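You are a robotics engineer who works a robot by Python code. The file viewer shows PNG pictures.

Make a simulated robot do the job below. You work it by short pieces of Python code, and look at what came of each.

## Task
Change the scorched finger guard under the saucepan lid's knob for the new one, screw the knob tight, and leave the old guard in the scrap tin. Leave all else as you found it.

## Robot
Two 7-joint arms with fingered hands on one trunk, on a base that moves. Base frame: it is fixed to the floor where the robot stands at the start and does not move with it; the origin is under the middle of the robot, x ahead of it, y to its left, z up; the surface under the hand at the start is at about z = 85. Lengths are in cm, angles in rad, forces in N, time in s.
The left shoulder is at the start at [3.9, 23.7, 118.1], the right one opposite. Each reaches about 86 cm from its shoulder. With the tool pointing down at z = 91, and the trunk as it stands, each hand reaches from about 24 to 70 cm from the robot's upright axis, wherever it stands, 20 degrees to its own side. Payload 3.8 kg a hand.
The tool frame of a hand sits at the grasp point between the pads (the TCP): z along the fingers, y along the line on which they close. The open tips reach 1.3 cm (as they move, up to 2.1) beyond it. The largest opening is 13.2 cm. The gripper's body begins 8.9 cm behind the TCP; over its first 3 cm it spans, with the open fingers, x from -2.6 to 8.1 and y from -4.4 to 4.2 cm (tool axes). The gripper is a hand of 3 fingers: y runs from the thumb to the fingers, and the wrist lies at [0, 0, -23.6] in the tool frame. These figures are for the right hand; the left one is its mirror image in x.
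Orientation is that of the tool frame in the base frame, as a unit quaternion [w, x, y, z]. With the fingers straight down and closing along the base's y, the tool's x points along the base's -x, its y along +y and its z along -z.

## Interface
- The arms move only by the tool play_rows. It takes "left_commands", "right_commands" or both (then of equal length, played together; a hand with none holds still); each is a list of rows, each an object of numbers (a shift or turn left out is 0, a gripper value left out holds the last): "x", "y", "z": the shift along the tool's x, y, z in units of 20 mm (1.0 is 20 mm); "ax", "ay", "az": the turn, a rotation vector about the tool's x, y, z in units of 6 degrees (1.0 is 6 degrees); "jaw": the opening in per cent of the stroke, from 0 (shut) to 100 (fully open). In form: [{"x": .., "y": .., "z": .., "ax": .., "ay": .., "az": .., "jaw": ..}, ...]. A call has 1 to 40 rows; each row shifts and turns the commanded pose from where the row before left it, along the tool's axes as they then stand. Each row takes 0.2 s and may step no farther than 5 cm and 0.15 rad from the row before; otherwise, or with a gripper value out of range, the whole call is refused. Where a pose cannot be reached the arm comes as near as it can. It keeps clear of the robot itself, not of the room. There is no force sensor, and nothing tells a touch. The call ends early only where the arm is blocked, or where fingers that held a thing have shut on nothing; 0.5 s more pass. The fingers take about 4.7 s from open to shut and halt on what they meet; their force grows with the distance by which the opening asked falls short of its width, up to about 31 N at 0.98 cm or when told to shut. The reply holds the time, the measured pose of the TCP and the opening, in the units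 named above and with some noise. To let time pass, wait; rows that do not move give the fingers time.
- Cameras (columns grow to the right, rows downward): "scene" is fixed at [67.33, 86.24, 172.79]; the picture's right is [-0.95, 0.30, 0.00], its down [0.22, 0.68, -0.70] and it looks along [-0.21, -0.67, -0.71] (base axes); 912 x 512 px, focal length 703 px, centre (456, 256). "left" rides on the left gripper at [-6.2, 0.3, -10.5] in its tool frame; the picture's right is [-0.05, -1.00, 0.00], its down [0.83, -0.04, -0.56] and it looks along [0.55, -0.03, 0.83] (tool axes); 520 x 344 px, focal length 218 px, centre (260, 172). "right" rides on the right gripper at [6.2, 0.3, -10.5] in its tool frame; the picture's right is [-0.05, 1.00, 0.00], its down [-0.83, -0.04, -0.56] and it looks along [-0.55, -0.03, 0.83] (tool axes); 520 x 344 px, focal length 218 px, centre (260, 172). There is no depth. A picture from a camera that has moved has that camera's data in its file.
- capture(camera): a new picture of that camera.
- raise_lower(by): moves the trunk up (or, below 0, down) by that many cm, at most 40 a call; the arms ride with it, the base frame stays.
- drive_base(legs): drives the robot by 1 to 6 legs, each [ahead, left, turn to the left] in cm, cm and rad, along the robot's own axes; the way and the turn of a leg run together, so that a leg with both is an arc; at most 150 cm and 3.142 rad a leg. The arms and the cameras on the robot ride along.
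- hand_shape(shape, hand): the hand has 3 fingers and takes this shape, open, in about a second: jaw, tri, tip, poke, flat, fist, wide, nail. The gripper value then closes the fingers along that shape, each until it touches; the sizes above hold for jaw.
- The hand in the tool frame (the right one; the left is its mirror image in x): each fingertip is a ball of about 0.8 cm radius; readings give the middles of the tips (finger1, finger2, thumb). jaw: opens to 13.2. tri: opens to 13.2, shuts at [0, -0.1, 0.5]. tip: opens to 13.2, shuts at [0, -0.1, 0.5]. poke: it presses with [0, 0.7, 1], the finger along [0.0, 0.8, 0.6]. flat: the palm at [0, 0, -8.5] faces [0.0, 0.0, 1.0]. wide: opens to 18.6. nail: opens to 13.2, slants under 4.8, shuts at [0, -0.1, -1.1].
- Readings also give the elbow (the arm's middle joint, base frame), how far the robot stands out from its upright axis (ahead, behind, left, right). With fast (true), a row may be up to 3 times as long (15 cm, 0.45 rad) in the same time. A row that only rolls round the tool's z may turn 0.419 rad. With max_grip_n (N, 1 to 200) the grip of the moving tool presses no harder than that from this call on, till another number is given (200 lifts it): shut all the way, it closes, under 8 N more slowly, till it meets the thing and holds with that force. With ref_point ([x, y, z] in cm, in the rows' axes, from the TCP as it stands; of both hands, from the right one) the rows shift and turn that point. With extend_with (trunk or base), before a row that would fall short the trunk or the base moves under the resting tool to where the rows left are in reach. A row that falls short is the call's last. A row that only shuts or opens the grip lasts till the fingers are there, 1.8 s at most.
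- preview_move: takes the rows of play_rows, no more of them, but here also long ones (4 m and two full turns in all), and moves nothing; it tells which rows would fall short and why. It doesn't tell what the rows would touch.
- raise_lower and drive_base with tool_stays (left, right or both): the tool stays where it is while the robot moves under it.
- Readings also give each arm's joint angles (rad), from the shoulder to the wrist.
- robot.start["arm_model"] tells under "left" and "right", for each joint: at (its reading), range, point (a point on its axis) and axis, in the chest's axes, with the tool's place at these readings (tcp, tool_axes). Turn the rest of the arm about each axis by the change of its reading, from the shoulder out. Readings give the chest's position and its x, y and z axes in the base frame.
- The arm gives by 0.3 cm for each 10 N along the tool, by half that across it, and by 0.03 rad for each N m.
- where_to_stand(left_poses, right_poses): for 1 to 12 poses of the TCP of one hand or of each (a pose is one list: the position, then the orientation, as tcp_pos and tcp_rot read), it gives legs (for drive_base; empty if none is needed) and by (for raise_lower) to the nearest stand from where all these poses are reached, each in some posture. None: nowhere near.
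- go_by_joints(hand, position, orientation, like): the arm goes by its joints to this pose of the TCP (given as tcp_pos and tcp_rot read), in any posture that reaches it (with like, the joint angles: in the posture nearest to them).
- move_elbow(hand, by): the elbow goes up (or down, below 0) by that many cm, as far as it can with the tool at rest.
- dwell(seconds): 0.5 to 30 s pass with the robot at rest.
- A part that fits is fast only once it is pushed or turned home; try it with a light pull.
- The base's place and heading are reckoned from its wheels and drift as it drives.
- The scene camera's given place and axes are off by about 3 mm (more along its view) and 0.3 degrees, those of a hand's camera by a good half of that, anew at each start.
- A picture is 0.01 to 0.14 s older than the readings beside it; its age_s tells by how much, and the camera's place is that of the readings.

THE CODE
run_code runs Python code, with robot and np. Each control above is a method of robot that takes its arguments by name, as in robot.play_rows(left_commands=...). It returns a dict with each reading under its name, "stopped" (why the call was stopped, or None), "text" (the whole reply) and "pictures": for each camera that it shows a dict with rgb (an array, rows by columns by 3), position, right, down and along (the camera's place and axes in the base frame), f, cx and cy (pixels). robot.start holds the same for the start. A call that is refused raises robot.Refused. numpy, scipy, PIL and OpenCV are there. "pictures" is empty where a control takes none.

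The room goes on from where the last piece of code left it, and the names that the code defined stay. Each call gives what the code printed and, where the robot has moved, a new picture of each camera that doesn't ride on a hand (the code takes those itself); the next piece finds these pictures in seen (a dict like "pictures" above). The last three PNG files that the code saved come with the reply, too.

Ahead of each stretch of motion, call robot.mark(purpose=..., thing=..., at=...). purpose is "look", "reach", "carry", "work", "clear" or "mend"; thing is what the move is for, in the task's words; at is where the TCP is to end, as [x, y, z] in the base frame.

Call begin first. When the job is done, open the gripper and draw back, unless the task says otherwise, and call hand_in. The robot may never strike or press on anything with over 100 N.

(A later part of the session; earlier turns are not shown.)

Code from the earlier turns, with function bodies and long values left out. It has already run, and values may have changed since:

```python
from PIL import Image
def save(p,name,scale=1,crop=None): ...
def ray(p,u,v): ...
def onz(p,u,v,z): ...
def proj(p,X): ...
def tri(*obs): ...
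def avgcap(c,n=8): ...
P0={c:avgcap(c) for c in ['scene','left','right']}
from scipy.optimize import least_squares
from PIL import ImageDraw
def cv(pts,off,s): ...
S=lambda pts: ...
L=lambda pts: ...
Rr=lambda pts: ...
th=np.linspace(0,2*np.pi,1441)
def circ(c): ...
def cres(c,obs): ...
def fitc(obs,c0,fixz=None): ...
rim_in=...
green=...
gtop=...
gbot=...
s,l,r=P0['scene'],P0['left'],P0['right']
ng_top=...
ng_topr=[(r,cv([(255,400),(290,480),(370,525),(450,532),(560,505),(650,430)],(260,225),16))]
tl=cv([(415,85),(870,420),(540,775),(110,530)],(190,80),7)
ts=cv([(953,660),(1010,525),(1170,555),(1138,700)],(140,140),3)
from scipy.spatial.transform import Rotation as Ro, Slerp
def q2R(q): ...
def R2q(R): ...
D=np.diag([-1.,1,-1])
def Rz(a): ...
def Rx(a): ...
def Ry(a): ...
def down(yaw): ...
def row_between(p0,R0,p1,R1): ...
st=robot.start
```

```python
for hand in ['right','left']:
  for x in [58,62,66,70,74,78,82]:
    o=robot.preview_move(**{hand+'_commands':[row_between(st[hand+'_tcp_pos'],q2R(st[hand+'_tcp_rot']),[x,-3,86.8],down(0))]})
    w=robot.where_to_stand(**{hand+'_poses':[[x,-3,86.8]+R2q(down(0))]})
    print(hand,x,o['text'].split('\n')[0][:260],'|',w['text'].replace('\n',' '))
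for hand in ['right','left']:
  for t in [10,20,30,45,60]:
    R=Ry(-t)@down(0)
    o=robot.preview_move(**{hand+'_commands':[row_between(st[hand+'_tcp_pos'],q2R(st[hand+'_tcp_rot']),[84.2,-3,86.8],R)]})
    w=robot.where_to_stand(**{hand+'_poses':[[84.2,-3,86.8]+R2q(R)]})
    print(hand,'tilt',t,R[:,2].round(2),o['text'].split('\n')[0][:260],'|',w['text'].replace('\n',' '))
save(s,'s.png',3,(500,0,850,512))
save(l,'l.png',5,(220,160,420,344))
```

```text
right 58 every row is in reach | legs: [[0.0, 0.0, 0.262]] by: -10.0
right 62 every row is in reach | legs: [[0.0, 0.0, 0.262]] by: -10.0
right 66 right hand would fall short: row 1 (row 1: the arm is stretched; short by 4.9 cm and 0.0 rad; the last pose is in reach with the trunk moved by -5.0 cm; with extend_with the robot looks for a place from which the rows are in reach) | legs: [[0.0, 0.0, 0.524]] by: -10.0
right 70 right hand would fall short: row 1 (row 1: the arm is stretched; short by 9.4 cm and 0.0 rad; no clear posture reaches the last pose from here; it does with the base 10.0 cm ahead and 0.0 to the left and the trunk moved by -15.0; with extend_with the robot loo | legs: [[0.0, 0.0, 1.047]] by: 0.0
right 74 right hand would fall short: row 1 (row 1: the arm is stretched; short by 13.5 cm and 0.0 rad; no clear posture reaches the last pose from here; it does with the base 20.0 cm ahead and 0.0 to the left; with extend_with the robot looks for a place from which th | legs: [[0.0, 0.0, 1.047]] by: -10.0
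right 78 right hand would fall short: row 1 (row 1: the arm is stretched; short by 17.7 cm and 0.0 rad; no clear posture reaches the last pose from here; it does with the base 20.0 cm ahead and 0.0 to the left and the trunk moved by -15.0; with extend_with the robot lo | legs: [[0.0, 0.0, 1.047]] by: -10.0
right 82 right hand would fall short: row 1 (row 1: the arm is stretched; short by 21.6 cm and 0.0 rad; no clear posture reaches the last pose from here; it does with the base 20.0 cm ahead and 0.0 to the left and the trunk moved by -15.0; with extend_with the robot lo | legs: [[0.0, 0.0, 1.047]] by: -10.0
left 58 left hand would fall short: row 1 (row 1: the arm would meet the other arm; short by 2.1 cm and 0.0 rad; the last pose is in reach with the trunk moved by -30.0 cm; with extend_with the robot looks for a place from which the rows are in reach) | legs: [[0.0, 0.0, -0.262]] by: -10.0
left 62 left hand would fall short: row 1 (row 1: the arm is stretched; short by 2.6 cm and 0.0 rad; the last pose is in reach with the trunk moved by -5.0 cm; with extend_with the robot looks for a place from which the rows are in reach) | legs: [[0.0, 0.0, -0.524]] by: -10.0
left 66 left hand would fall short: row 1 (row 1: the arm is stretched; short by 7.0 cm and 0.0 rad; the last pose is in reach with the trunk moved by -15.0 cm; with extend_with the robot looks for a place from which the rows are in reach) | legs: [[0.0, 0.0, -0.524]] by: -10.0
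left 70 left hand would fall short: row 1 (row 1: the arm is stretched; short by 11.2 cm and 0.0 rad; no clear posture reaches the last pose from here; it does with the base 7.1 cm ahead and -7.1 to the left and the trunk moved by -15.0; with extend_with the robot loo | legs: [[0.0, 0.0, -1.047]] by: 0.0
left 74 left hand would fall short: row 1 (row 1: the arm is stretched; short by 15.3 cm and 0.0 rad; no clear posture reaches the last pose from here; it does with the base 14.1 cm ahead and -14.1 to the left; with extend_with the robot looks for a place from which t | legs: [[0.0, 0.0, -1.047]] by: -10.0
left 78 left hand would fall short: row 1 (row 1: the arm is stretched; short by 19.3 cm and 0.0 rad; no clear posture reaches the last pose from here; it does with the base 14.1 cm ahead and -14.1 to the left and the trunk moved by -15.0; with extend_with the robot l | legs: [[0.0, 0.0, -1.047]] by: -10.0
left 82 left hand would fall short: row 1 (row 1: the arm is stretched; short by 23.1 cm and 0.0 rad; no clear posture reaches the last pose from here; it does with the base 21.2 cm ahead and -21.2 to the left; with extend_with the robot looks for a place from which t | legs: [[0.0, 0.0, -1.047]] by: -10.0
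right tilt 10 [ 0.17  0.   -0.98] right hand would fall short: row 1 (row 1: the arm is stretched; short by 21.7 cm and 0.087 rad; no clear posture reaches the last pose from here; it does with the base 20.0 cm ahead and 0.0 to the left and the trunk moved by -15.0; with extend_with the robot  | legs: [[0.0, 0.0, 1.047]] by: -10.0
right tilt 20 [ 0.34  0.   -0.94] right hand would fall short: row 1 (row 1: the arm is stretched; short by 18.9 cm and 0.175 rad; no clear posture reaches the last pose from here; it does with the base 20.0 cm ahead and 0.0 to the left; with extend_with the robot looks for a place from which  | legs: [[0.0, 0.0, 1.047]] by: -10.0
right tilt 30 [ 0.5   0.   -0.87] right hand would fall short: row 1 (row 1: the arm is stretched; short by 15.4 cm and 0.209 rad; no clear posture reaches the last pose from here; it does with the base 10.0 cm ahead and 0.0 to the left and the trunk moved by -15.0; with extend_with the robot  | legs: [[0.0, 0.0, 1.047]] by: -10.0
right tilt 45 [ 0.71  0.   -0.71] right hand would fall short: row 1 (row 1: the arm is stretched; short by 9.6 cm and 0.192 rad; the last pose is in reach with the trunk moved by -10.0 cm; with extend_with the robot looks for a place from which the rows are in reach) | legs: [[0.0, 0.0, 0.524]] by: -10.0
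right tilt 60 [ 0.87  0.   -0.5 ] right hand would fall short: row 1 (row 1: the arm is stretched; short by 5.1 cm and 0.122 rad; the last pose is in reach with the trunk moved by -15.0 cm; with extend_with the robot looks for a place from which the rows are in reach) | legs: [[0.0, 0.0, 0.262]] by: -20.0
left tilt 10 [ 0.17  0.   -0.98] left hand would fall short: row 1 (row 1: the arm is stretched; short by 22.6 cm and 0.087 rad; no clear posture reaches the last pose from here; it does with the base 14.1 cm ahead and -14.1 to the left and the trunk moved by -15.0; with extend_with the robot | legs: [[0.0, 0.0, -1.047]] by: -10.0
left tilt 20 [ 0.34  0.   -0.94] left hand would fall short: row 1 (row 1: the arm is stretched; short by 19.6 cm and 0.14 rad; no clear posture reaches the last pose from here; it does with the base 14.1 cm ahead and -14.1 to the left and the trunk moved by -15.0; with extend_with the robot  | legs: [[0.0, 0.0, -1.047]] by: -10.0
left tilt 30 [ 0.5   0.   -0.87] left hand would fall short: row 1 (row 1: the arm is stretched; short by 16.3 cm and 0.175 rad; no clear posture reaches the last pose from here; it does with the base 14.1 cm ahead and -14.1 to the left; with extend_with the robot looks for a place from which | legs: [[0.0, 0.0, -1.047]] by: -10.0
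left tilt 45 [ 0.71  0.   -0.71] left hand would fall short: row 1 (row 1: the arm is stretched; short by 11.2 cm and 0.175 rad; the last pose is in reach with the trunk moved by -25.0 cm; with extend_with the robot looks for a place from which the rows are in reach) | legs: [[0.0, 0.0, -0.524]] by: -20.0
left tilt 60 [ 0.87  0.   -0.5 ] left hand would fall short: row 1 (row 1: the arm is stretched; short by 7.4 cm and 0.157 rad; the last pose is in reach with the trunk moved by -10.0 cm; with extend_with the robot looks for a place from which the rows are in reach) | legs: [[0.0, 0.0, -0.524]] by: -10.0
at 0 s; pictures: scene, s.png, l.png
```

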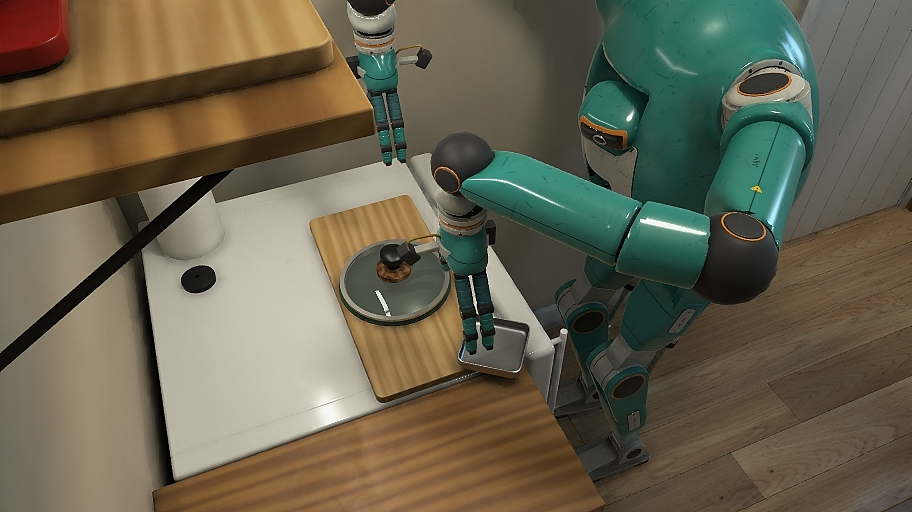

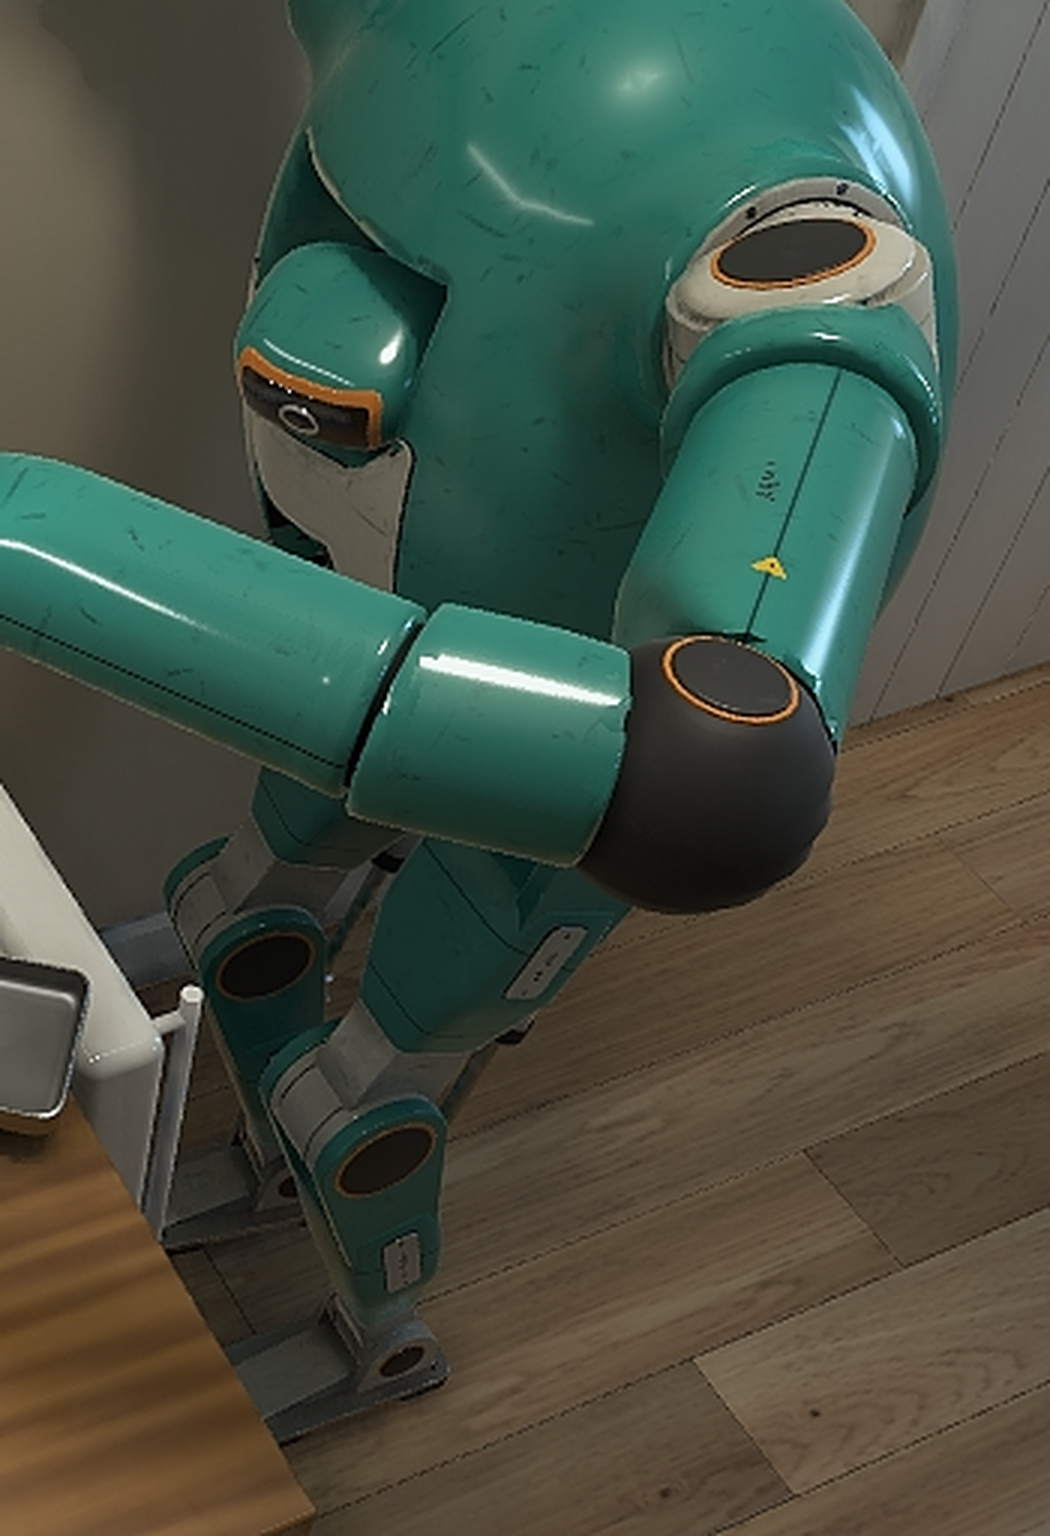

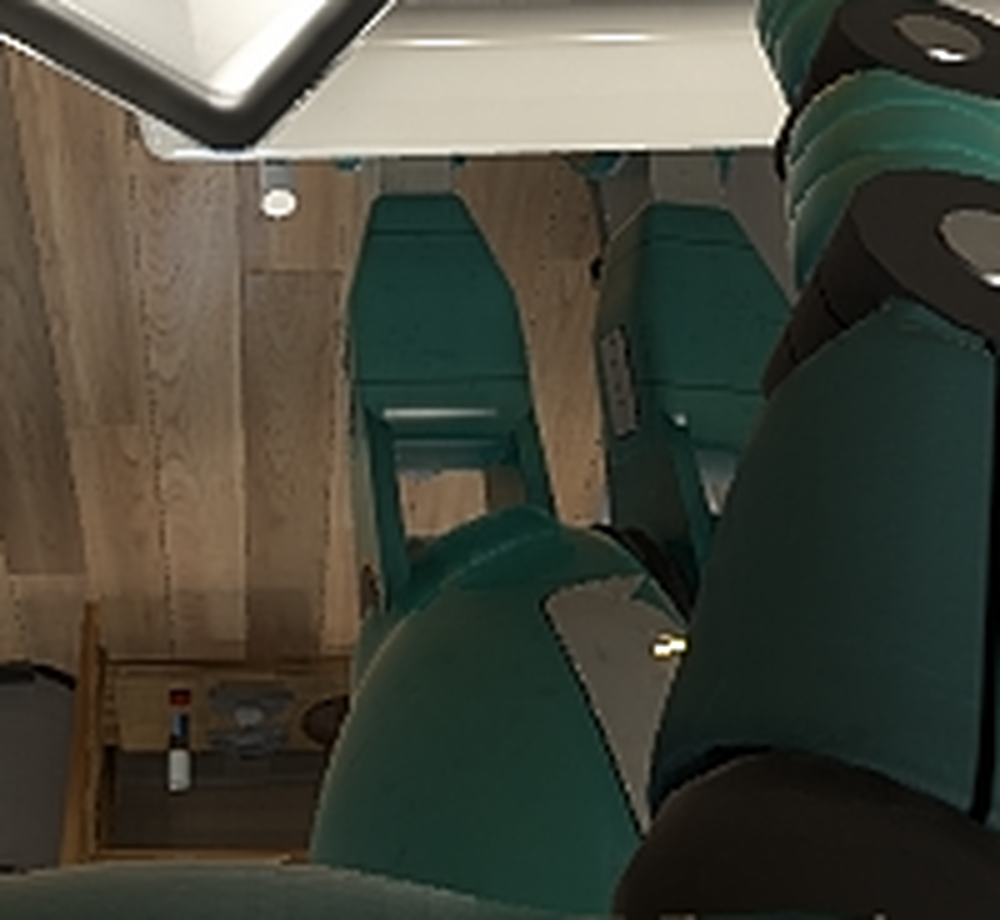

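```python
def ony(p,u,v,y):
    o,d=ray(p,u,v); return o+d*(y-o[1])/d[1]
c=lambda x,y:(500+x/3,y/3)
print('L heel',onz(s,*c(447,1385),0),'L foot edge fwd',onz(s,*c(278,1443),0))
print('L foot inner top',onz(s,*c(232,1365),3))
print('R foot inner',onz(s,*c(165,1252),0),onz(s,*c(300,1225),0),'R foot outer',onz(s,*c(178,1168),3))
for y in [14,16,18]: print('L knee',y,ony(s,*c(385,1160),y).round(1),'front',ony(s,*c(308,1160),y).round(1),'ankle',ony(s,*c(402,1360),y).round(1))
for y in [-4,-6,-8]: print('R knee',y,ony(s,*c(265,965),y).round(1),'front',ony(s,*c(200,965),y).round(1))
print('thigh corner',tri((s,*c(392,1050)),(l,220+375/5,160+197/5)))
print('door bottom',onz(s,785,241,0),onz(s,900,210,0),'skirting',onz(s,*c(140,985),0),onz(s,*c(180,972),0))
print('door top edge',[onz(l,220+x/5,160+y/5,84.5).round(1) for x,y in [(170,160),(500,155),(770,146)]])
print('door far end',tri((s,140+868/3,140+40/3),(r,188/2,2/2)), tri((s,140+812/3,140+52/3),(r,205/2,38/2)))
print('door near corner',tri((s,440+905/8,300+365/8),(l,220+160/5,160+158/5)))
print('counter corner',[onz(s,605,505,z).round(1) for z in [72,76,80,84]],[onz(l,170,162,z).round(1) for z in [72,76,80,84]])
o=robot.preview_move(right_commands=[dict(x=0,y=3,z=2)])
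print(o['text'],o.keys())
save(r,'r.png',2)
```

```text
L heel [-1.00209660e+01  1.38414146e+01  2.84217094e-14] L foot edge fwd [ 6.72373456 14.27576747  0.        ]
L foot inner top [8.45480548 7.60221436 3.        ]
R foot inner [ 8.51993024 -6.32551295  0.        ] [-4.81128825 -5.13008285  0.        ] R foot outer [  4.72449169 -12.76618551   3.        ]
L knee 14 [ 4.4 14.  42.1] front [11.1 14.  45.1] ankle [-3.8 14.   8.2]
L knee 16 [ 6.1 16.  45.7] front [12.7 16.  48.6] ankle [-1.9 16.  12.7]
L knee 18 [ 7.9 18.  49.3] front [14.2 18.  52.2] ankle [ 0.1 18.  17.3]
R knee -4 [ 5.8 -4.  44.1] front [11.6 -4.  46.3]
R knee -6 [ 4.5 -6.  41.3] front [10.4 -6.  43.5]
R knee -8 [ 3.1 -8.  38.4] front [ 9.2 -8.  40.7]
thigh corner (array([ 5.21062769, 12.31739466, 53.43035495]), [0.11716897478048562, 0.11716897478049484])
door bottom [-96.75210033 -47.10011755   0.        ] [-147.10317239  -48.13084324    0.        ] skirting [ -1.68153596 -36.4759455    0.        ] [ -6.35122487 -36.80297371   0.        ]
door top edge [array([33. , 26.9, 84.5]), array([33.7, 16.9, 84.5]), array([34.5,  8.9, 84.5])]
door far end (array([ 39.33544937, -24.06274314,  86.63947504]), [1.5945003235339386, 1.5945003235339412]) (array([ 41.88737707, -24.92649497,  85.51768615]), [0.49056269960101667, 0.49056269960103405])
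door near corner (array([32.58719181, 27.07195694, 84.27176979]), [0.24570399046426286, 0.24570399046427385])
counter corner [array([31.9, 48.3, 72. ]), array([33.3, 49.8, 76. ]), array([34.7, 51.3, 80. ]), array([36.1, 52.8, 84. ])] [array([29.9, 44.2, 72. ]), array([32.4, 42.4, 76. ]), array([34.9, 40.6, 80. ]), array([37.4, 38.9, 84. ])]
every row is in reach
right fingertips at the last pose, as now bent (base frame): [[49.0, 5.9, 101.0], [51.4, 5.9, 101.0], [50.1, -9.0, 101.1]] dict_keys(['stopped', 'text', 'every row is in reach', 'right fingertips at the last pose, as now bent (base frame)', 'pictures'])
at 0 s; pictures: scene, r.png
```

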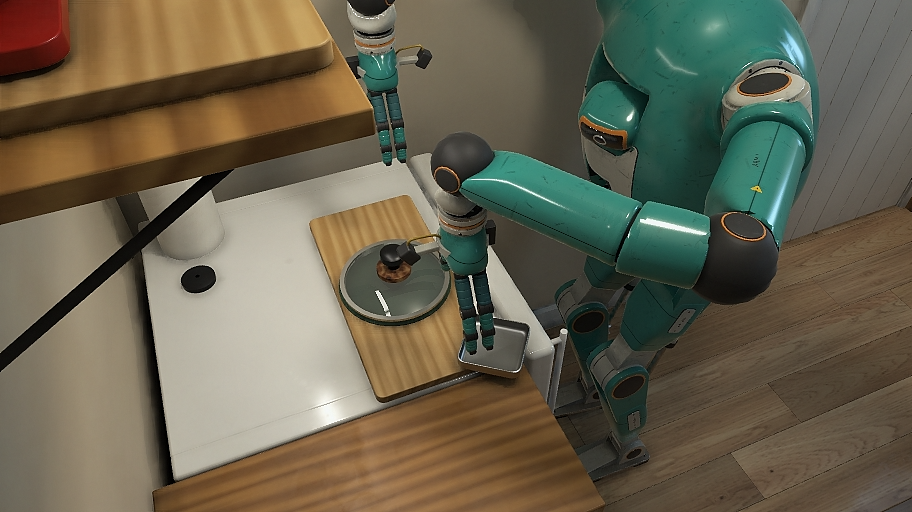

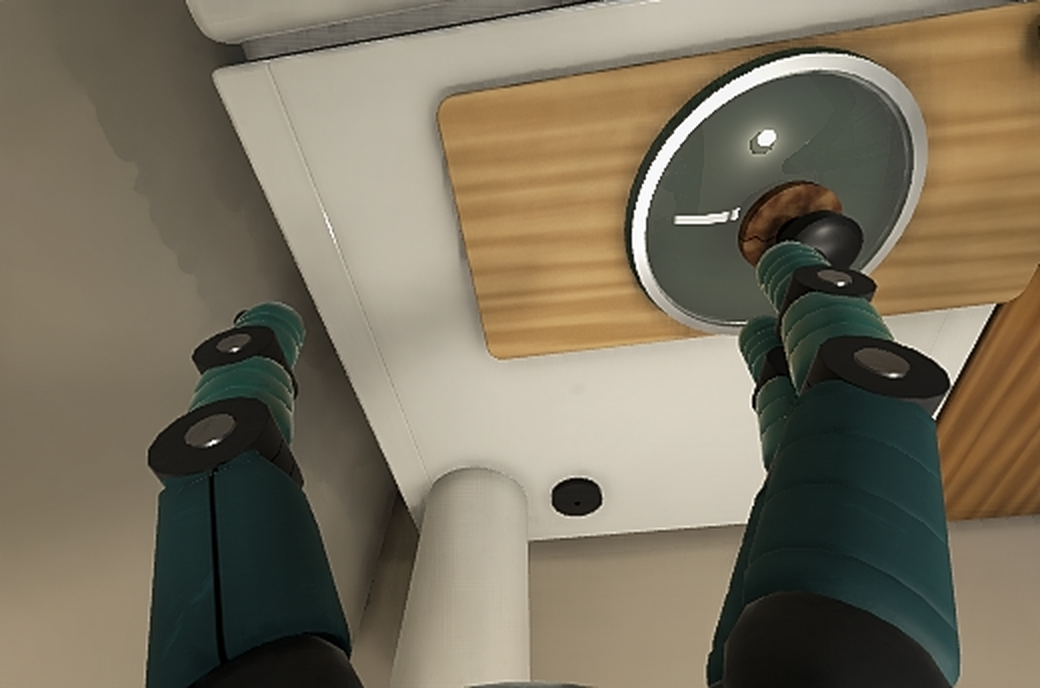

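```python
def read(n=10,cam='left'):
    rs=[robot.capture(camera=cam) for i in range(n)]
    out={}
    for h in ['left','right']:
        ps=np.array([x[h+'_tcp_pos'] for x in rs]); 
        out[h]=dict(p=ps.mean(0),sd=ps.std(0),R=Ro.from_matrix([q2R(x[h+'_tcp_rot']) for x in rs]).mean().as_matrix(),
            w=np.mean([x[h+'_grip_width'] for x in rs]),tips=np.mean([x[h+'_fingertips'] for x in rs],0),
            q=np.mean([x[h+'_joint angles'] for x in rs],0),el=np.mean([x[h+'_elbow'] for x in rs],0))
    out['base']=np.mean([x['robot x, y, heading'] for x in rs],0)
    out['cp']=np.mean([x['chest position'] for x in rs],0); out['cR']=np.mean([x['chest axes'] for x in rs],0).T
    out['t']=rs[-1]['time']
    return out
print(robot.capture(camera='left')['text'])
m=read(20)
for h in ['left','right']:
    print(h,m[h]['p'],m[h]['sd'],m[h]['R'].round(4),m[h]['R'].T@(P0[h]['position']-m[h]['p']))
print(m['base'])
AM=robot.start['arm_model']
def fk(h,q,cp,cR):
    a=AM[h];R=np.eye(3);t=np.zeros(3);pts=[]
    for i in range(7):
        p=np.array(a['point'][i]);ax=np.array(a['axis'][i]);ax=ax/np.linalg.norm(ax)
        pts.append(R@p+t)
        Ri=Ro.from_rotvec(ax*(q[i]-a['at'][i])).as_matrix()
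        t=R@(p-Ri@p)+t;R=R@Ri
    return cp+cR@(R@np.array(a['tcp'])+t),cR@R@np.array(a['tool_axes']).T,[cp+cR@p for p in pts]
def ik(h,p,R,q0,cp,cR):
    rg=np.array(AM[h]['range'])
    def f(q):
        a,b,_=fk(h,q,cp,cR)
        return np.r_[a-p,20*Ro.from_matrix(b@R.T).as_rotvec(),0.05*(q-q0)]
    r=least_squares(f,np.clip(q0,rg[:,0]+1e-3,rg[:,1]-1e-3),bounds=(rg[:,0],rg[:,1]))
    return r.x,np.linalg.norm(r.fun[:6]),fk(h,r.x,cp,cR)[2][3]
for h in ['left','right']: print(fk(h,m[h]['q'],m['cp'],m['cR'])[:1],fk(h,m[h]['q'],m['cp'],m['cR'])[2][3])
np.set_printoptions(precision=3,suppress=True,linewidth=160)
print('knob',ik('right',[53.5,8.8,93.5],down(0),m['right']['q'],m['cp'],m['cR']))
for (bx,by,psi) in [(12.5,2,-33),(12,0,-30),(12,2,-40),(13,0,-25)]:
    T=lambda p:list(map(float,Rz(-psi)@(np.array(p)-[bx,by,0])))
    for h,p,R in [('right',[53.5,8.8,93.5],down(0)),('left',[84.2,-3,86.8],down(90)),('left',[53.5,8.8,91],down(90)),('left',[53.5,16,89.5],Rx(-40)@down(90))]:
        R2=Rz(-psi)@R
        w=robot.where_to_stand(**{h+'_poses':[T(p)+R2q(R2)]})
        o=robot.preview_move(**{h+'_commands':[row_between(m[h]['p'],m[h]['R'],T(p),R2)]})
        print((bx,by,psi),h,p,w['text'].replace('\n',' '),'|',o['text'].split('\n')[0][:200])
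```

```text
taken
Traceback (most recent call last):
  File "code8", line 14, in <module>
    m=read(20)
  File "code8", line 5, in read
    ps=np.array([x[h+'_tcp_pos'] for x in rs]);
                 ~^^^^^^^^^^^^^^
KeyError: 'left_tcp_pos'
at 0 s; pictures: none, as the robot has not moved
```

```python
np.set_printoptions(precision=3,suppress=True,linewidth=160)
def parse(x):
    out={}
    for h in ['left','right']:
        out[h]=dict(p=np.array(x[h+'_tcp_pos']),R=q2R(x[h+'_tcp_rot']),w=x[h+'_grip_width'],tips=np.array(x[h+'_fingertips']),q=np.array(x[h+'_joint angles']),el=np.array(x[h+'_elbow']))
    out['base']=np.array(x['robot x, y, heading']);out['cp']=np.array(x['chest position']);out['cR']=np.array(x['chest axes']).T;out['t']=x['time']
    return out
m=parse(robot.start)
for h in ['left','right']:
    ps=[robot.capture(camera=h)['pictures'][h] for i in range(12)]
    pp=np.array([p['position'] for p in ps]);print(h,pp.mean(0),pp.std(0),np.std([p['along'] for p in ps],0),m[h]['R'].T@(pp.mean(0)-m[h]['p']))
AM=robot.start['arm_model']
def fk(h,q,cp,cR):
    a=AM[h];R=np.eye(3);t=np.zeros(3);pts=[]
    for i in range(7):
        p=np.array(a['point'][i]);ax=np.array(a['axis'][i]);ax=ax/np.linalg.norm(ax)
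        pts.append(R@p+t)
        Ri=Ro.from_rotvec(ax*(q[i]-a['at'][i])).as_matrix()
        t=R@(p-Ri@p)+t;R=R@Ri
    return cp+cR@(R@np.array(a['tcp'])+t),cR@R@np.array(a['tool_axes']).T,[cp+cR@p for p in pts]
def ik(h,p,R,q0,cp,cR):
    rg=np.array(AM[h]['range'])
    def f(q):
        a,b,_=fk(h,q,cp,cR)
        return np.r_[a-p,20*Ro.from_matrix(b@R.T).as_rotvec(),0.05*(q-q0)]
    r=least_squares(f,np.clip(q0,rg[:,0]+1e-3,rg[:,1]-1e-3),bounds=(rg[:,0],rg[:,1]))
    return r.x,round(np.linalg.norm(r.fun[:6]),2),fk(h,r.x,cp,cR)[2][3]
for h in ['left','right']: print(fk(h,m[h]['q'],m['cp'],m['cR'])[:1],fk(h,m[h]['q'],m['cp'],m['cR'])[2][3])
print('knob',ik('right',[53.5,8.8,93.5],down(0),m['right']['q'],m['cp'],m['cR']))
for (bx,by,psi) in [(12.5,2,-33),(12,0,-30),(12,2,-40),(13,0,-25)]:
    T=lambda p:list(map(float,Rz(-psi)@(np.array(p)-[bx,by,0])))
    for h,p,R in [('right',[53.5,8.8,93.5],down(0)),('left',[84.2,-3,86.8],down(90)),('left',[53.5,8.8,91],down(90)),('left',[53.5,16,89.5],Rx(-40)@down(90))]:
        R2=Rz(-psi)@R
        w=robot.where_to_stand(**{h+'_poses':[T(p)+R2q(R2)]})
        o=robot.preview_move(**{h+'_commands':[row_between(m[h]['p'],m[h]['R'],T(p),R2)]})
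        print((bx,by,psi),h,p,w['text'].replace('\n',' '),'|',o['text'].split('\n')[0][:200])
```

```text
left [ 53.81  27.13 110.23] [0. 0. 0.] [0. 0. 0.] [ -6.051   0.388 -10.43 ]
right [ 44.06  -7.18 116.07] [0. 0. 0.] [0. 0. 0.] [  5.99    0.341 -10.549]
(array([47.54 , 26.756, 99.611]),) [ 25.875  47.229 121.214]
(array([ 50.033,  -7.391, 105.415]),) [ 29.27  -26.547 138.957]
knob (array([ 2.124,  0.127, -2.113,  0.813, -0.69 ,  1.2  ,  2.409]), np.float64(0.0), array([ 32.996, -11.17 , 125.803]))
(12.5, 2, -33) right [53.5, 8.8, 93.5] legs: [[0.0, 7.5, 0.0]] by: -10.0 | every row is in reach
(12.5, 2, -33) left [84.2, -3, 86.8] legs: [[0.0, 0.0, -0.262]] by: -10.0 | every row is in reach
(12.5, 2, -33) left [53.5, 8.8, 91] legs: [] by: 0.0 | every row is in reach
(12.5, 2, -33) left [53.5, 16, 89.5] legs: [] by: 0.0 | every row is in reach
(12, 0, -30) right [53.5, 8.8, 93.5] legs: [[0.0, 15.0, 0.0]] by: 0.0 | every row is in reach
(12, 0, -30) left [84.2, -3, 86.8] legs: [[0.0, 7.5, 0.0], [0.0, 0.0, -0.262]] by: -10.0 | every row is in reach
(12, 0, -30) left [53.5, 8.8, 91] legs: [] by: 0.0 | every row is in reach
(12, 0, -30) left [53.5, 16, 89.5] legs: [] by: 0.0 | every row is in reach
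(12, 2, -40) right [53.5, 8.8, 93.5] legs: [[0.0, 15.0, 0.0]] by: 0.0 | every row is in reach
(12, 2, -40) left [84.2, -3, 86.8] legs: [[0.0, 0.0, -0.262]] by: -10.0 | every row is in reach
(12, 2, -40) left [53.5, 8.8, 91] legs: [] by: 0.0 | every row is in reach
(12, 2, -40) left [53.5, 16, 89.5] legs: [] by: 0.0 | every row is in reach
(13, 0, -25) right [53.5, 8.8, 93.5] legs: [[0.0, 7.5, 0.0]] by: -10.0 | every row is in reach
(13, 0, -25) left [84.2, -3, 86.8] legs: [[0.0, 0.0, -0.524]] by: -10.0 | every row is in reach
(13, 0, -25) left [53.5, 8.8, 91] legs: [] by: 0.0 | every row is in reach
(13, 0, -25) left [53.5, 16, 89.5] legs: [] by: 0.0 | every row is in reach
at 0 s; pictures: scene
```

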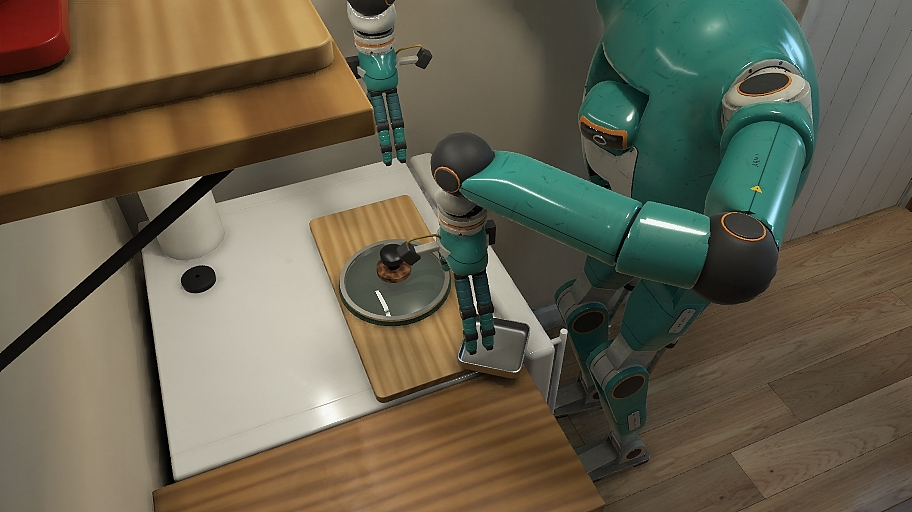

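```python
ktop=[S([(402,270),(430,320),(490,340),(550,328)]),L([(1075,195),(1010,265),(960,350),(948,420),(975,475),(1030,497)]),Rr([(585,650),(620,605),(690,580),(750,592)])]
kbot=[S([(410,325),(450,365),(500,378),(550,365),(580,335)]),L([(1075,128),(990,180),(915,270),(872,380),(885,445),(930,480)]),Rr([(530,650),(560,610),(620,580),(660,573)])]
neck=[S([(465,380),(510,400),(553,380)]),L([(940,205),(880,245),(838,300),(835,350),(860,376)])]
rim_out=[S([(80,520),(130,370),(290,205),(420,163),(560,152)]),L([(250,5),(180,175),(135,400),(150,590),(240,735),(400,815),(520,825),(750,780),(950,675),(1070,590)]),
  Rr([(650,98),(480,135),(300,245),(160,420),(95,650),(135,810),(250,910),(400,945),(850,140),(950,255),(985,410),(930,610),(810,755)])]
def adj(p,d):
    q=dict(p);Rm=Ro.from_rotvec(np.radians(d[3:6])).as_matrix()
    q['position']=p['position']+d[:3]
    for k in ['right','down','along']: q[k]=Rm@p[k]
    return q
cams=[P0['scene'],P0['left'],P0['right']]
def pixres(p,pts,c):
    uv=proj(p,circ(c)); out=[]
    ctr=uv.mean(0)
    for pt in pts:
        d=uv-pt;i=np.argmin((d**2).sum(1));t=uv[(i+1)%1440]-uv[(i-1)%1440];t/=np.linalg.norm(t)
        out.append(d[i,0]*t[1]-d[i,1]*t[0])
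    return out
sets=dict(rim_in=(rim_in,88.2,8.1),rim_out=(rim_out,88.1,9),green=(green,87,9.15),gtop=(gtop,90.5,2.7),gbot=(gbot,89.9,2.7),ktop=(ktop,93,1.8),kbot=(kbot,92,1.8),neck=(neck,90.8,1))
def fun(x):
    cs={id(c):adj(c,x[2+6*i:8+6*i]) for i,c in enumerate(cams)}
    out=[]
    for j,(k,(ob,_,_)) in enumerate(sets.items()):
        for p,pts in ob: out+=list(np.array(pixres(cs[id(p)],pts,[x[0],x[1],x[20+2*j],x[21+2*j]]))/0.6)
    sig=np.array([.3]*3+[.25]*3+([.15]*3+[.15]*3)*2)
    return np.r_[out,x[2:20]/sig]
x0=np.r_[53.5,8.8,np.zeros(18),np.ravel([v[1:] for v in sets.values()])]
rs=least_squares(fun,x0,loss='soft_l1',diff_step=None)
x=rs.x;print(x[:2],'\n',x[2:20].reshape(3,6),np.std(rs.fun))
for j,k in enumerate(sets): print(k,x[20+2*j:22+2*j])
X0=x.copy()
def overlay(p,circs,name,scale,crop,pts=[]):
    im=Image.fromarray(p['rgb']).crop(crop);im=im.resize((int(im.width*scale),int(im.height*scale)),Image.LANCZOS);d=ImageDraw.Draw(im)
    for c in circs:
        for u,v in (proj(p,circ(c)[::12])-crop[:2])*scale: d.ellipse([u-1,v-1,u+1,v+1],fill=(255,0,255))
    for X in pts:
        u,v=(proj(p,X)-crop[:2])*scale; d.line([u-6,v,u+6,v],fill=(255,255,0));d.line([u,v-6,u,v+6],fill=(255,255,0))
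    im.save(name)
cc=[[x[0],x[1],x[20+2*j],x[21+2*j]] for j in range(len(sets))]
overlay(adj(cams[0],x[2:8]),cc,'s.png',8,(330,220,470,340))
overlay(adj(cams[1],x[8:14]),cc,'l.png',6,(340,0,520,150))
overlay(adj(cams[2],x[14:20]),cc,'r.png',6,(300,10,480,180))
```

```text
[53.547  8.741] 
 [[ 0.074 -0.077 -0.019  0.07  -0.193  0.084]
 [ 0.143  0.013 -0.018 -0.055  0.001  0.034]
 [-0.208  0.006  0.022 -0.142  0.188  0.036]] 0.8639864536727307
rim_in [88.039  8.177]
rim_out [87.935  8.989]
green [86.876  9.239]
gtop [90.452  2.758]
gbot [89.743  2.813]
ktop [93.615  1.965]
kbot [92.563  1.969]
neck [90.744  1.019]
at 0 s; pictures: s.png, l.png, r.png
```

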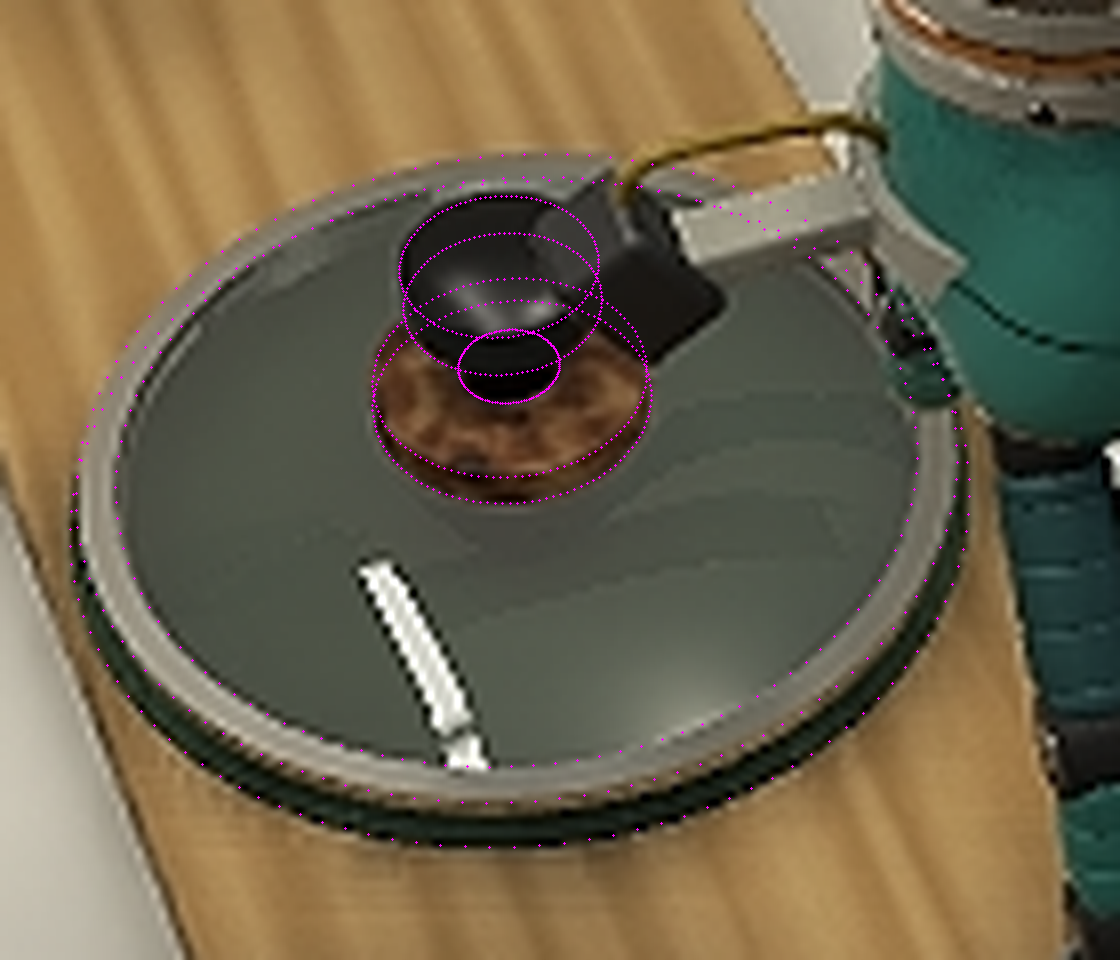

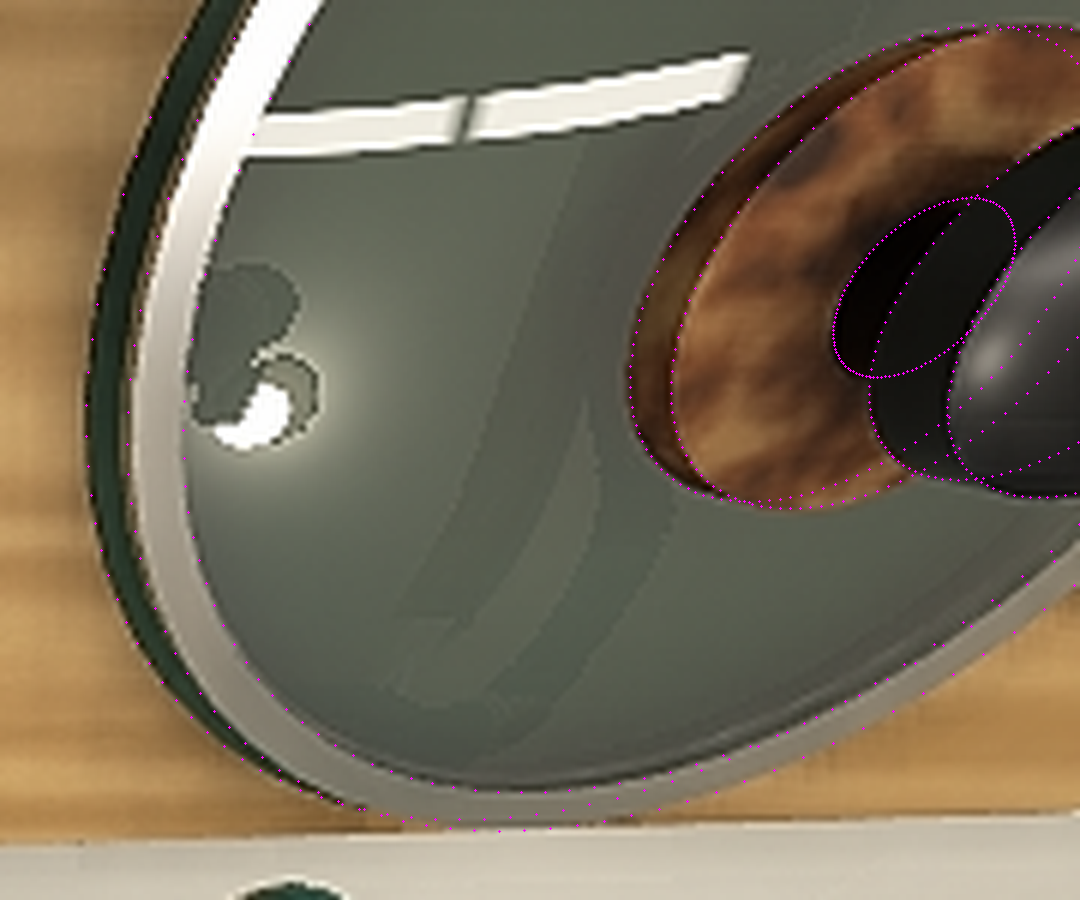

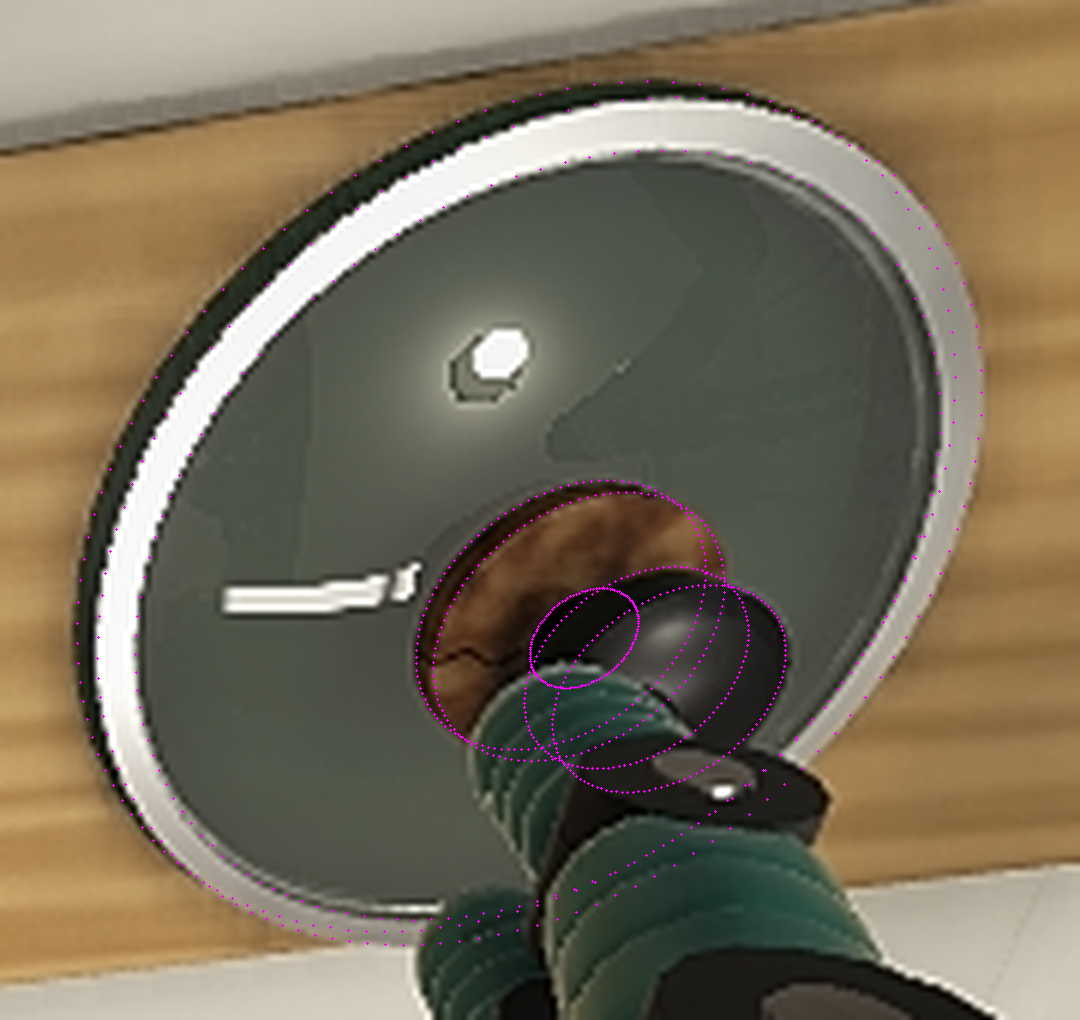

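```python
from scipy.interpolate import PchipInterpolator
CMD={h:dict(p=m[h]['p'].copy(),R=down(0),jaw=100.) for h in ['left','right']}
LOG=[]
def ease(u): return u*u*(3-2*u)
def path(h,wps,n=None,jaw=None,jspan=(0,1),vmax=3.5,wmax=0.135,lin=False,ts=None):
    """smooth poses from the commanded pose through waypoints [(p,R),...]"""
    ps=[CMD[h]['p']]+[np.array(w[0],float) for w in wps];Rs=[CMD[h]['R']]+[w[1] for w in wps]
    seg=[max(np.linalg.norm(ps[i+1]-ps[i])/vmax,Ro.from_matrix(Rs[i].T@Rs[i+1]).magnitude()/wmax,1e-3) for i in range(len(wps))]
    t=np.r_[0,np.cumsum(seg)]
    if n is None: n=max(2,int(np.ceil(t[-1]*(1 if lin else 1.35))))
    t=t/t[-1] if ts is None else np.r_[0,ts]
    u=np.arange(1,n+1)/n
    if not lin: u=0.35*u+0.65*ease(u)
    u=np.clip(u,0,1)
    P=PchipInterpolator(t,np.array(ps))(u);R=Slerp(t,Ro.from_matrix(Rs))(u).as_matrix()
    j0=CMD[h]['jaw'];J=[None]*n
    if jaw is not None: J=[float(j0+(jaw-j0)*np.clip(((i+1)/n-jspan[0])/(jspan[1]-jspan[0]),0,1)) for i in range(n)]
    return list(zip(P,R,J))
def rows(h,poses):
    p,R=CMD[h]['p'],CMD[h]['R'];out=[]
    for p1,R1,j in poses:
        rw=row_between(p,R,p1,R1)
        if j is not None: rw['jaw']=float(j)
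        out.append(rw);p,R=p1,R1
    return out
def show(o):
    global m
    m=parse(o)
    print('t',m['t'],'stopped',o['stopped'],'base',m['base'],'chest',m['cp'])
    for h in ['left','right']:
        a=m[h];print(h,'p',a['p'],'dp',a['p']-CMD[h]['p'],'dR',np.degrees(Ro.from_matrix(a['R']@CMD[h]['R'].T).as_rotvec()).round(2),'w',a['w'],'el',a['el'],'\n   q',a['q'],'tips',a['tips'].tolist())
    LOG.append((m,{h:dict(CMD[h]) for h in CMD}))
def prev(**kw):
    print(robot.preview_move(**{h+'_commands':rows(h,ps) for h,ps in kw.items()})['text'])
def play(opts={},quiet=False,**kw):
    global last
    o=robot.play_rows(**{h+'_commands':rows(h,ps) for h,ps in kw.items()},**opts);last=o
    for h,ps in kw.items():
        CMD[h]['p']=np.array(ps[-1][0],float);CMD[h]['R']=ps[-1][1]
        js=[j for _,_,j in ps if j is not None]
        if js: CMD[h]['jaw']=js[-1]
    show(o)
    if o['stopped'] or 'short' in o['text']: print(o['text']); raise RuntimeError('stopped')
    return o
K=np.array([53.55,8.74])
RH=Rx(-40)@down(90)
pr=path('right',[([53.0,6.0,101.5],down(-20)),([K[0],K[1],97.5],down(-25))],n=18,jaw=42,jspan=(0,0.9),ts=[0.65,1])
pl=path('left',[([K[0],17.0,92.5],RH)],n=18,jaw=53,jspan=(0,0.8))
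prev(left=pl,right=pr)
robot.mark(purpose='reach',thing="saucepan lid's knob",at=[float(K[0]),float(K[1]),94.2])
o=play(left=pl,right=pr)
print(o['text']);print(o['pictures'].keys())
P1={c:avgcap(c,4) for c in ['scene','left','right']};C1={h:dict(CMD[h]) for h in CMD}
for h in CMD: print(h,CMD[h]['R'].T@(P1[h]['position']-CMD[h]['p']),m[h]['R'].T@(P1[h]['position']-m[h]['p']))
save(P1['left'],'l.png',2);save(P1['right'],'r.png',2)
```

```text
every row is in reach
left fingertips at the last pose, as now bent (base frame): [[46.1, 17.6, 91.3], [46.1, 15.8, 92.9], [61.0, 16.8, 92.2]]
right fingertips at the last pose, as now bent (base frame): [[55.7, 16.0, 96.9], [57.9, 14.9, 96.9], [50.5, 1.9, 97.0]]
t 4.1 stopped None base [-0.1    0.31  -0.001] chest [ -0.51   0.03 117.04]
left p [53.37 17.   92.48] dp [-0.18  0.   -0.02] dR [-0.28  0.08 -0.03] w 6.92 el [ 26.81  45.84 112.91] 
   q [ 1.241  1.086 -1.035  1.414 -1.066  1.155  0.414] tips [[-1.21, 4.18, 0.47], [1.18, 4.17, 0.47], [0.0, -4.43, 0.33]]
right p [53.63  8.69 97.51] dp [ 0.08 -0.05  0.01] dR [-0.11  0.02  0.29] w 5.39 el [ 32.01 -11.32 128.71] 
   q [ 2.206  0.14  -2.161  0.815 -0.593  1.241  2.808] tips [[1.21, 3.45, 0.54], [-1.24, 3.4, 0.51], [0.01, -3.61, 0.35]]
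time: 4.1
left_tcp_pos: [53.37, 17.0, 92.48]
left_tcp_rot: [0.244, 0.664, -0.664, 0.243]
left_grip_width: 6.92
left_shape: jaw
left_fingertips: [[-1.21, 4.18, 0.47], [1.18, 4.17, 0.47], [0.0, -4.43, 0.33]]
left_joint angles: [1.241, 1.086, -1.035, 1.414, -1.066, 1.155, 0.414]
left_elbow: [26.81, 45.84, 112.91]
right_tcp_pos: [53.63, 8.69, 97.51]
right_tcp_rot: [0.0, 0.214, 0.977, -0.001]
right_grip_width: 5.39
right_shape: jaw
right_fingertips: [[1.21, 3.45, 0.54], [-1.24, 3.4, 0.51], [0.01, -3.61, 0.35]]
right_joint angles: [2.206, 0.14, -2.161, 0.815, -0.593, 1.241, 2.808]
right_elbow: [32.01, -11.32, 128.71]
left joints allow a turn about the tool's z of: [3.491, -3.316]
right joints allow a turn about the tool's z of: [0.349, -5.934]
trunk travel left (down, up): [-46.7, 1.5]
robot x, y, heading: [-0.1, 0.31, -0.001]
stands out: [61.0, 28.0, 52.7, 31.4]
chest position: [-0.51, 0.03, 117.04]
chest axes: [[0.9812, 0.0, -0.1931], [0.0, 1.0, 0.0], [0.1931, 0.0, 0.9812]]
dict_keys([])
left [ -6.321   0.55  -10.513] [ -6.258   0.381 -10.558]
right [  6.066   0.327 -10.55 ] [  6.154   0.349 -10.543]
at 4 s; pictures: scene, l.png, r.png
```

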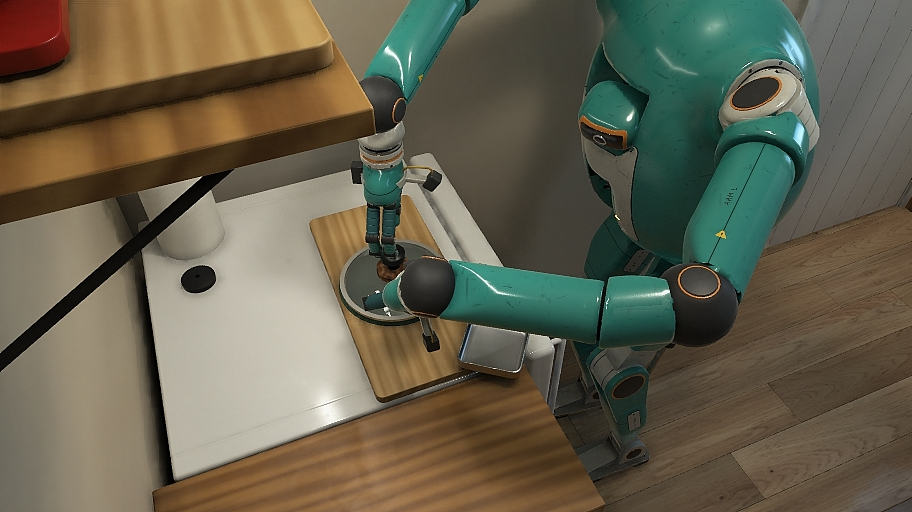

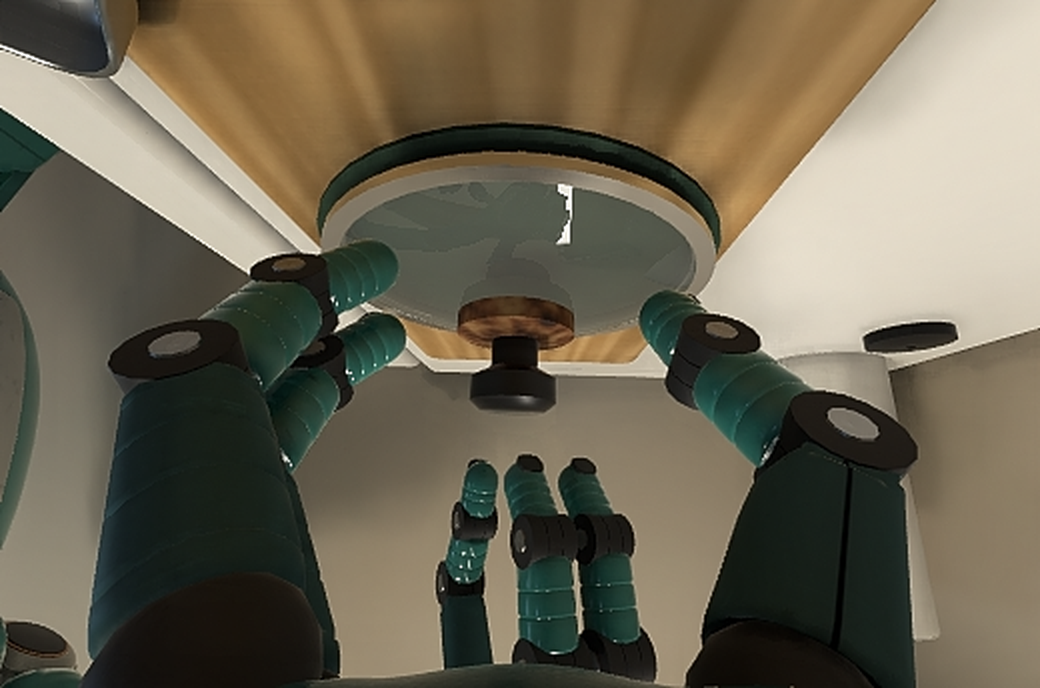

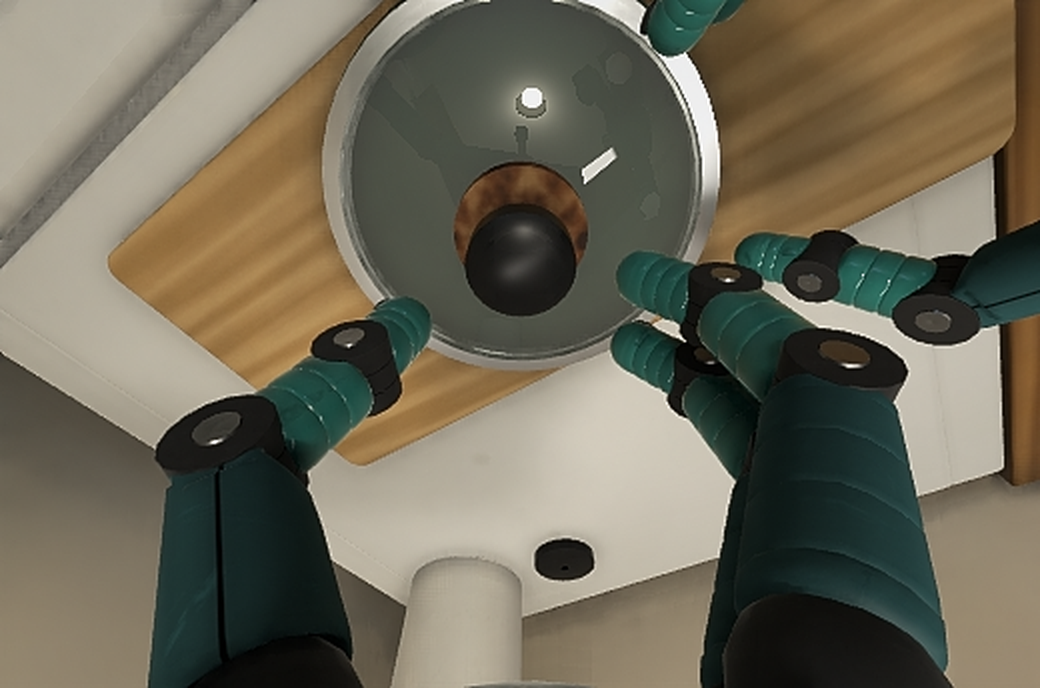

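```python
MOUNT={}
for h in CMD:
    Rt=down(0); p=P0[h]
    Rc=Rt.T@np.stack([p['right'],p['down'],p['along']],1)
    p=P1[h];Rc1=m[h]['R'].T@np.stack([p['right'],p['down'],p['along']],1)
    print(h,Rc.T.ravel(),'\n',Rc1.T.ravel())
    MOUNT[h]=dict(t=np.array([-6.2 if h=='left' else 6.2,0.33,-10.52]),R=Ro.from_matrix(Rc).as_matrix())
def hcam(h,pic,p,R,d=np.zeros(6)):
    q=dict(pic);Rc=R@Ro.from_rotvec(np.radians(d[3:6])).as_matrix()@MOUNT[h]['R']
    q['position']=p+R@(MOUNT[h]['t']+d[:3]);q['right'],q['down'],q['along']=Rc.T
    return q
for h,nm,crop in [('left','l.png',(150,50,370,270)),('right','r.png',(150,0,370,200))]:
    q=hcam(h,P1[h],C1[h]['p'],C1[h]['R'])
    tips=[C1[g]['p']+C1[g]['R']@t for g in CMD for t in m[g]['tips']]
    overlay(q,cc,nm,6,crop,tips)
```

```text
left [-0.053 -0.999 -0.002  0.831 -0.043 -0.555  0.554 -0.031  0.832] 
 [-0.053 -0.999 -0.001  0.832 -0.044 -0.554  0.553 -0.03   0.833]
right [-0.053  0.999 -0.002 -0.831 -0.046 -0.555 -0.554 -0.028  0.832] 
 [-0.054  0.999 -0.001 -0.83  -0.046 -0.556 -0.555 -0.029  0.831]
at 4 s; pictures: l.png, r.png
```

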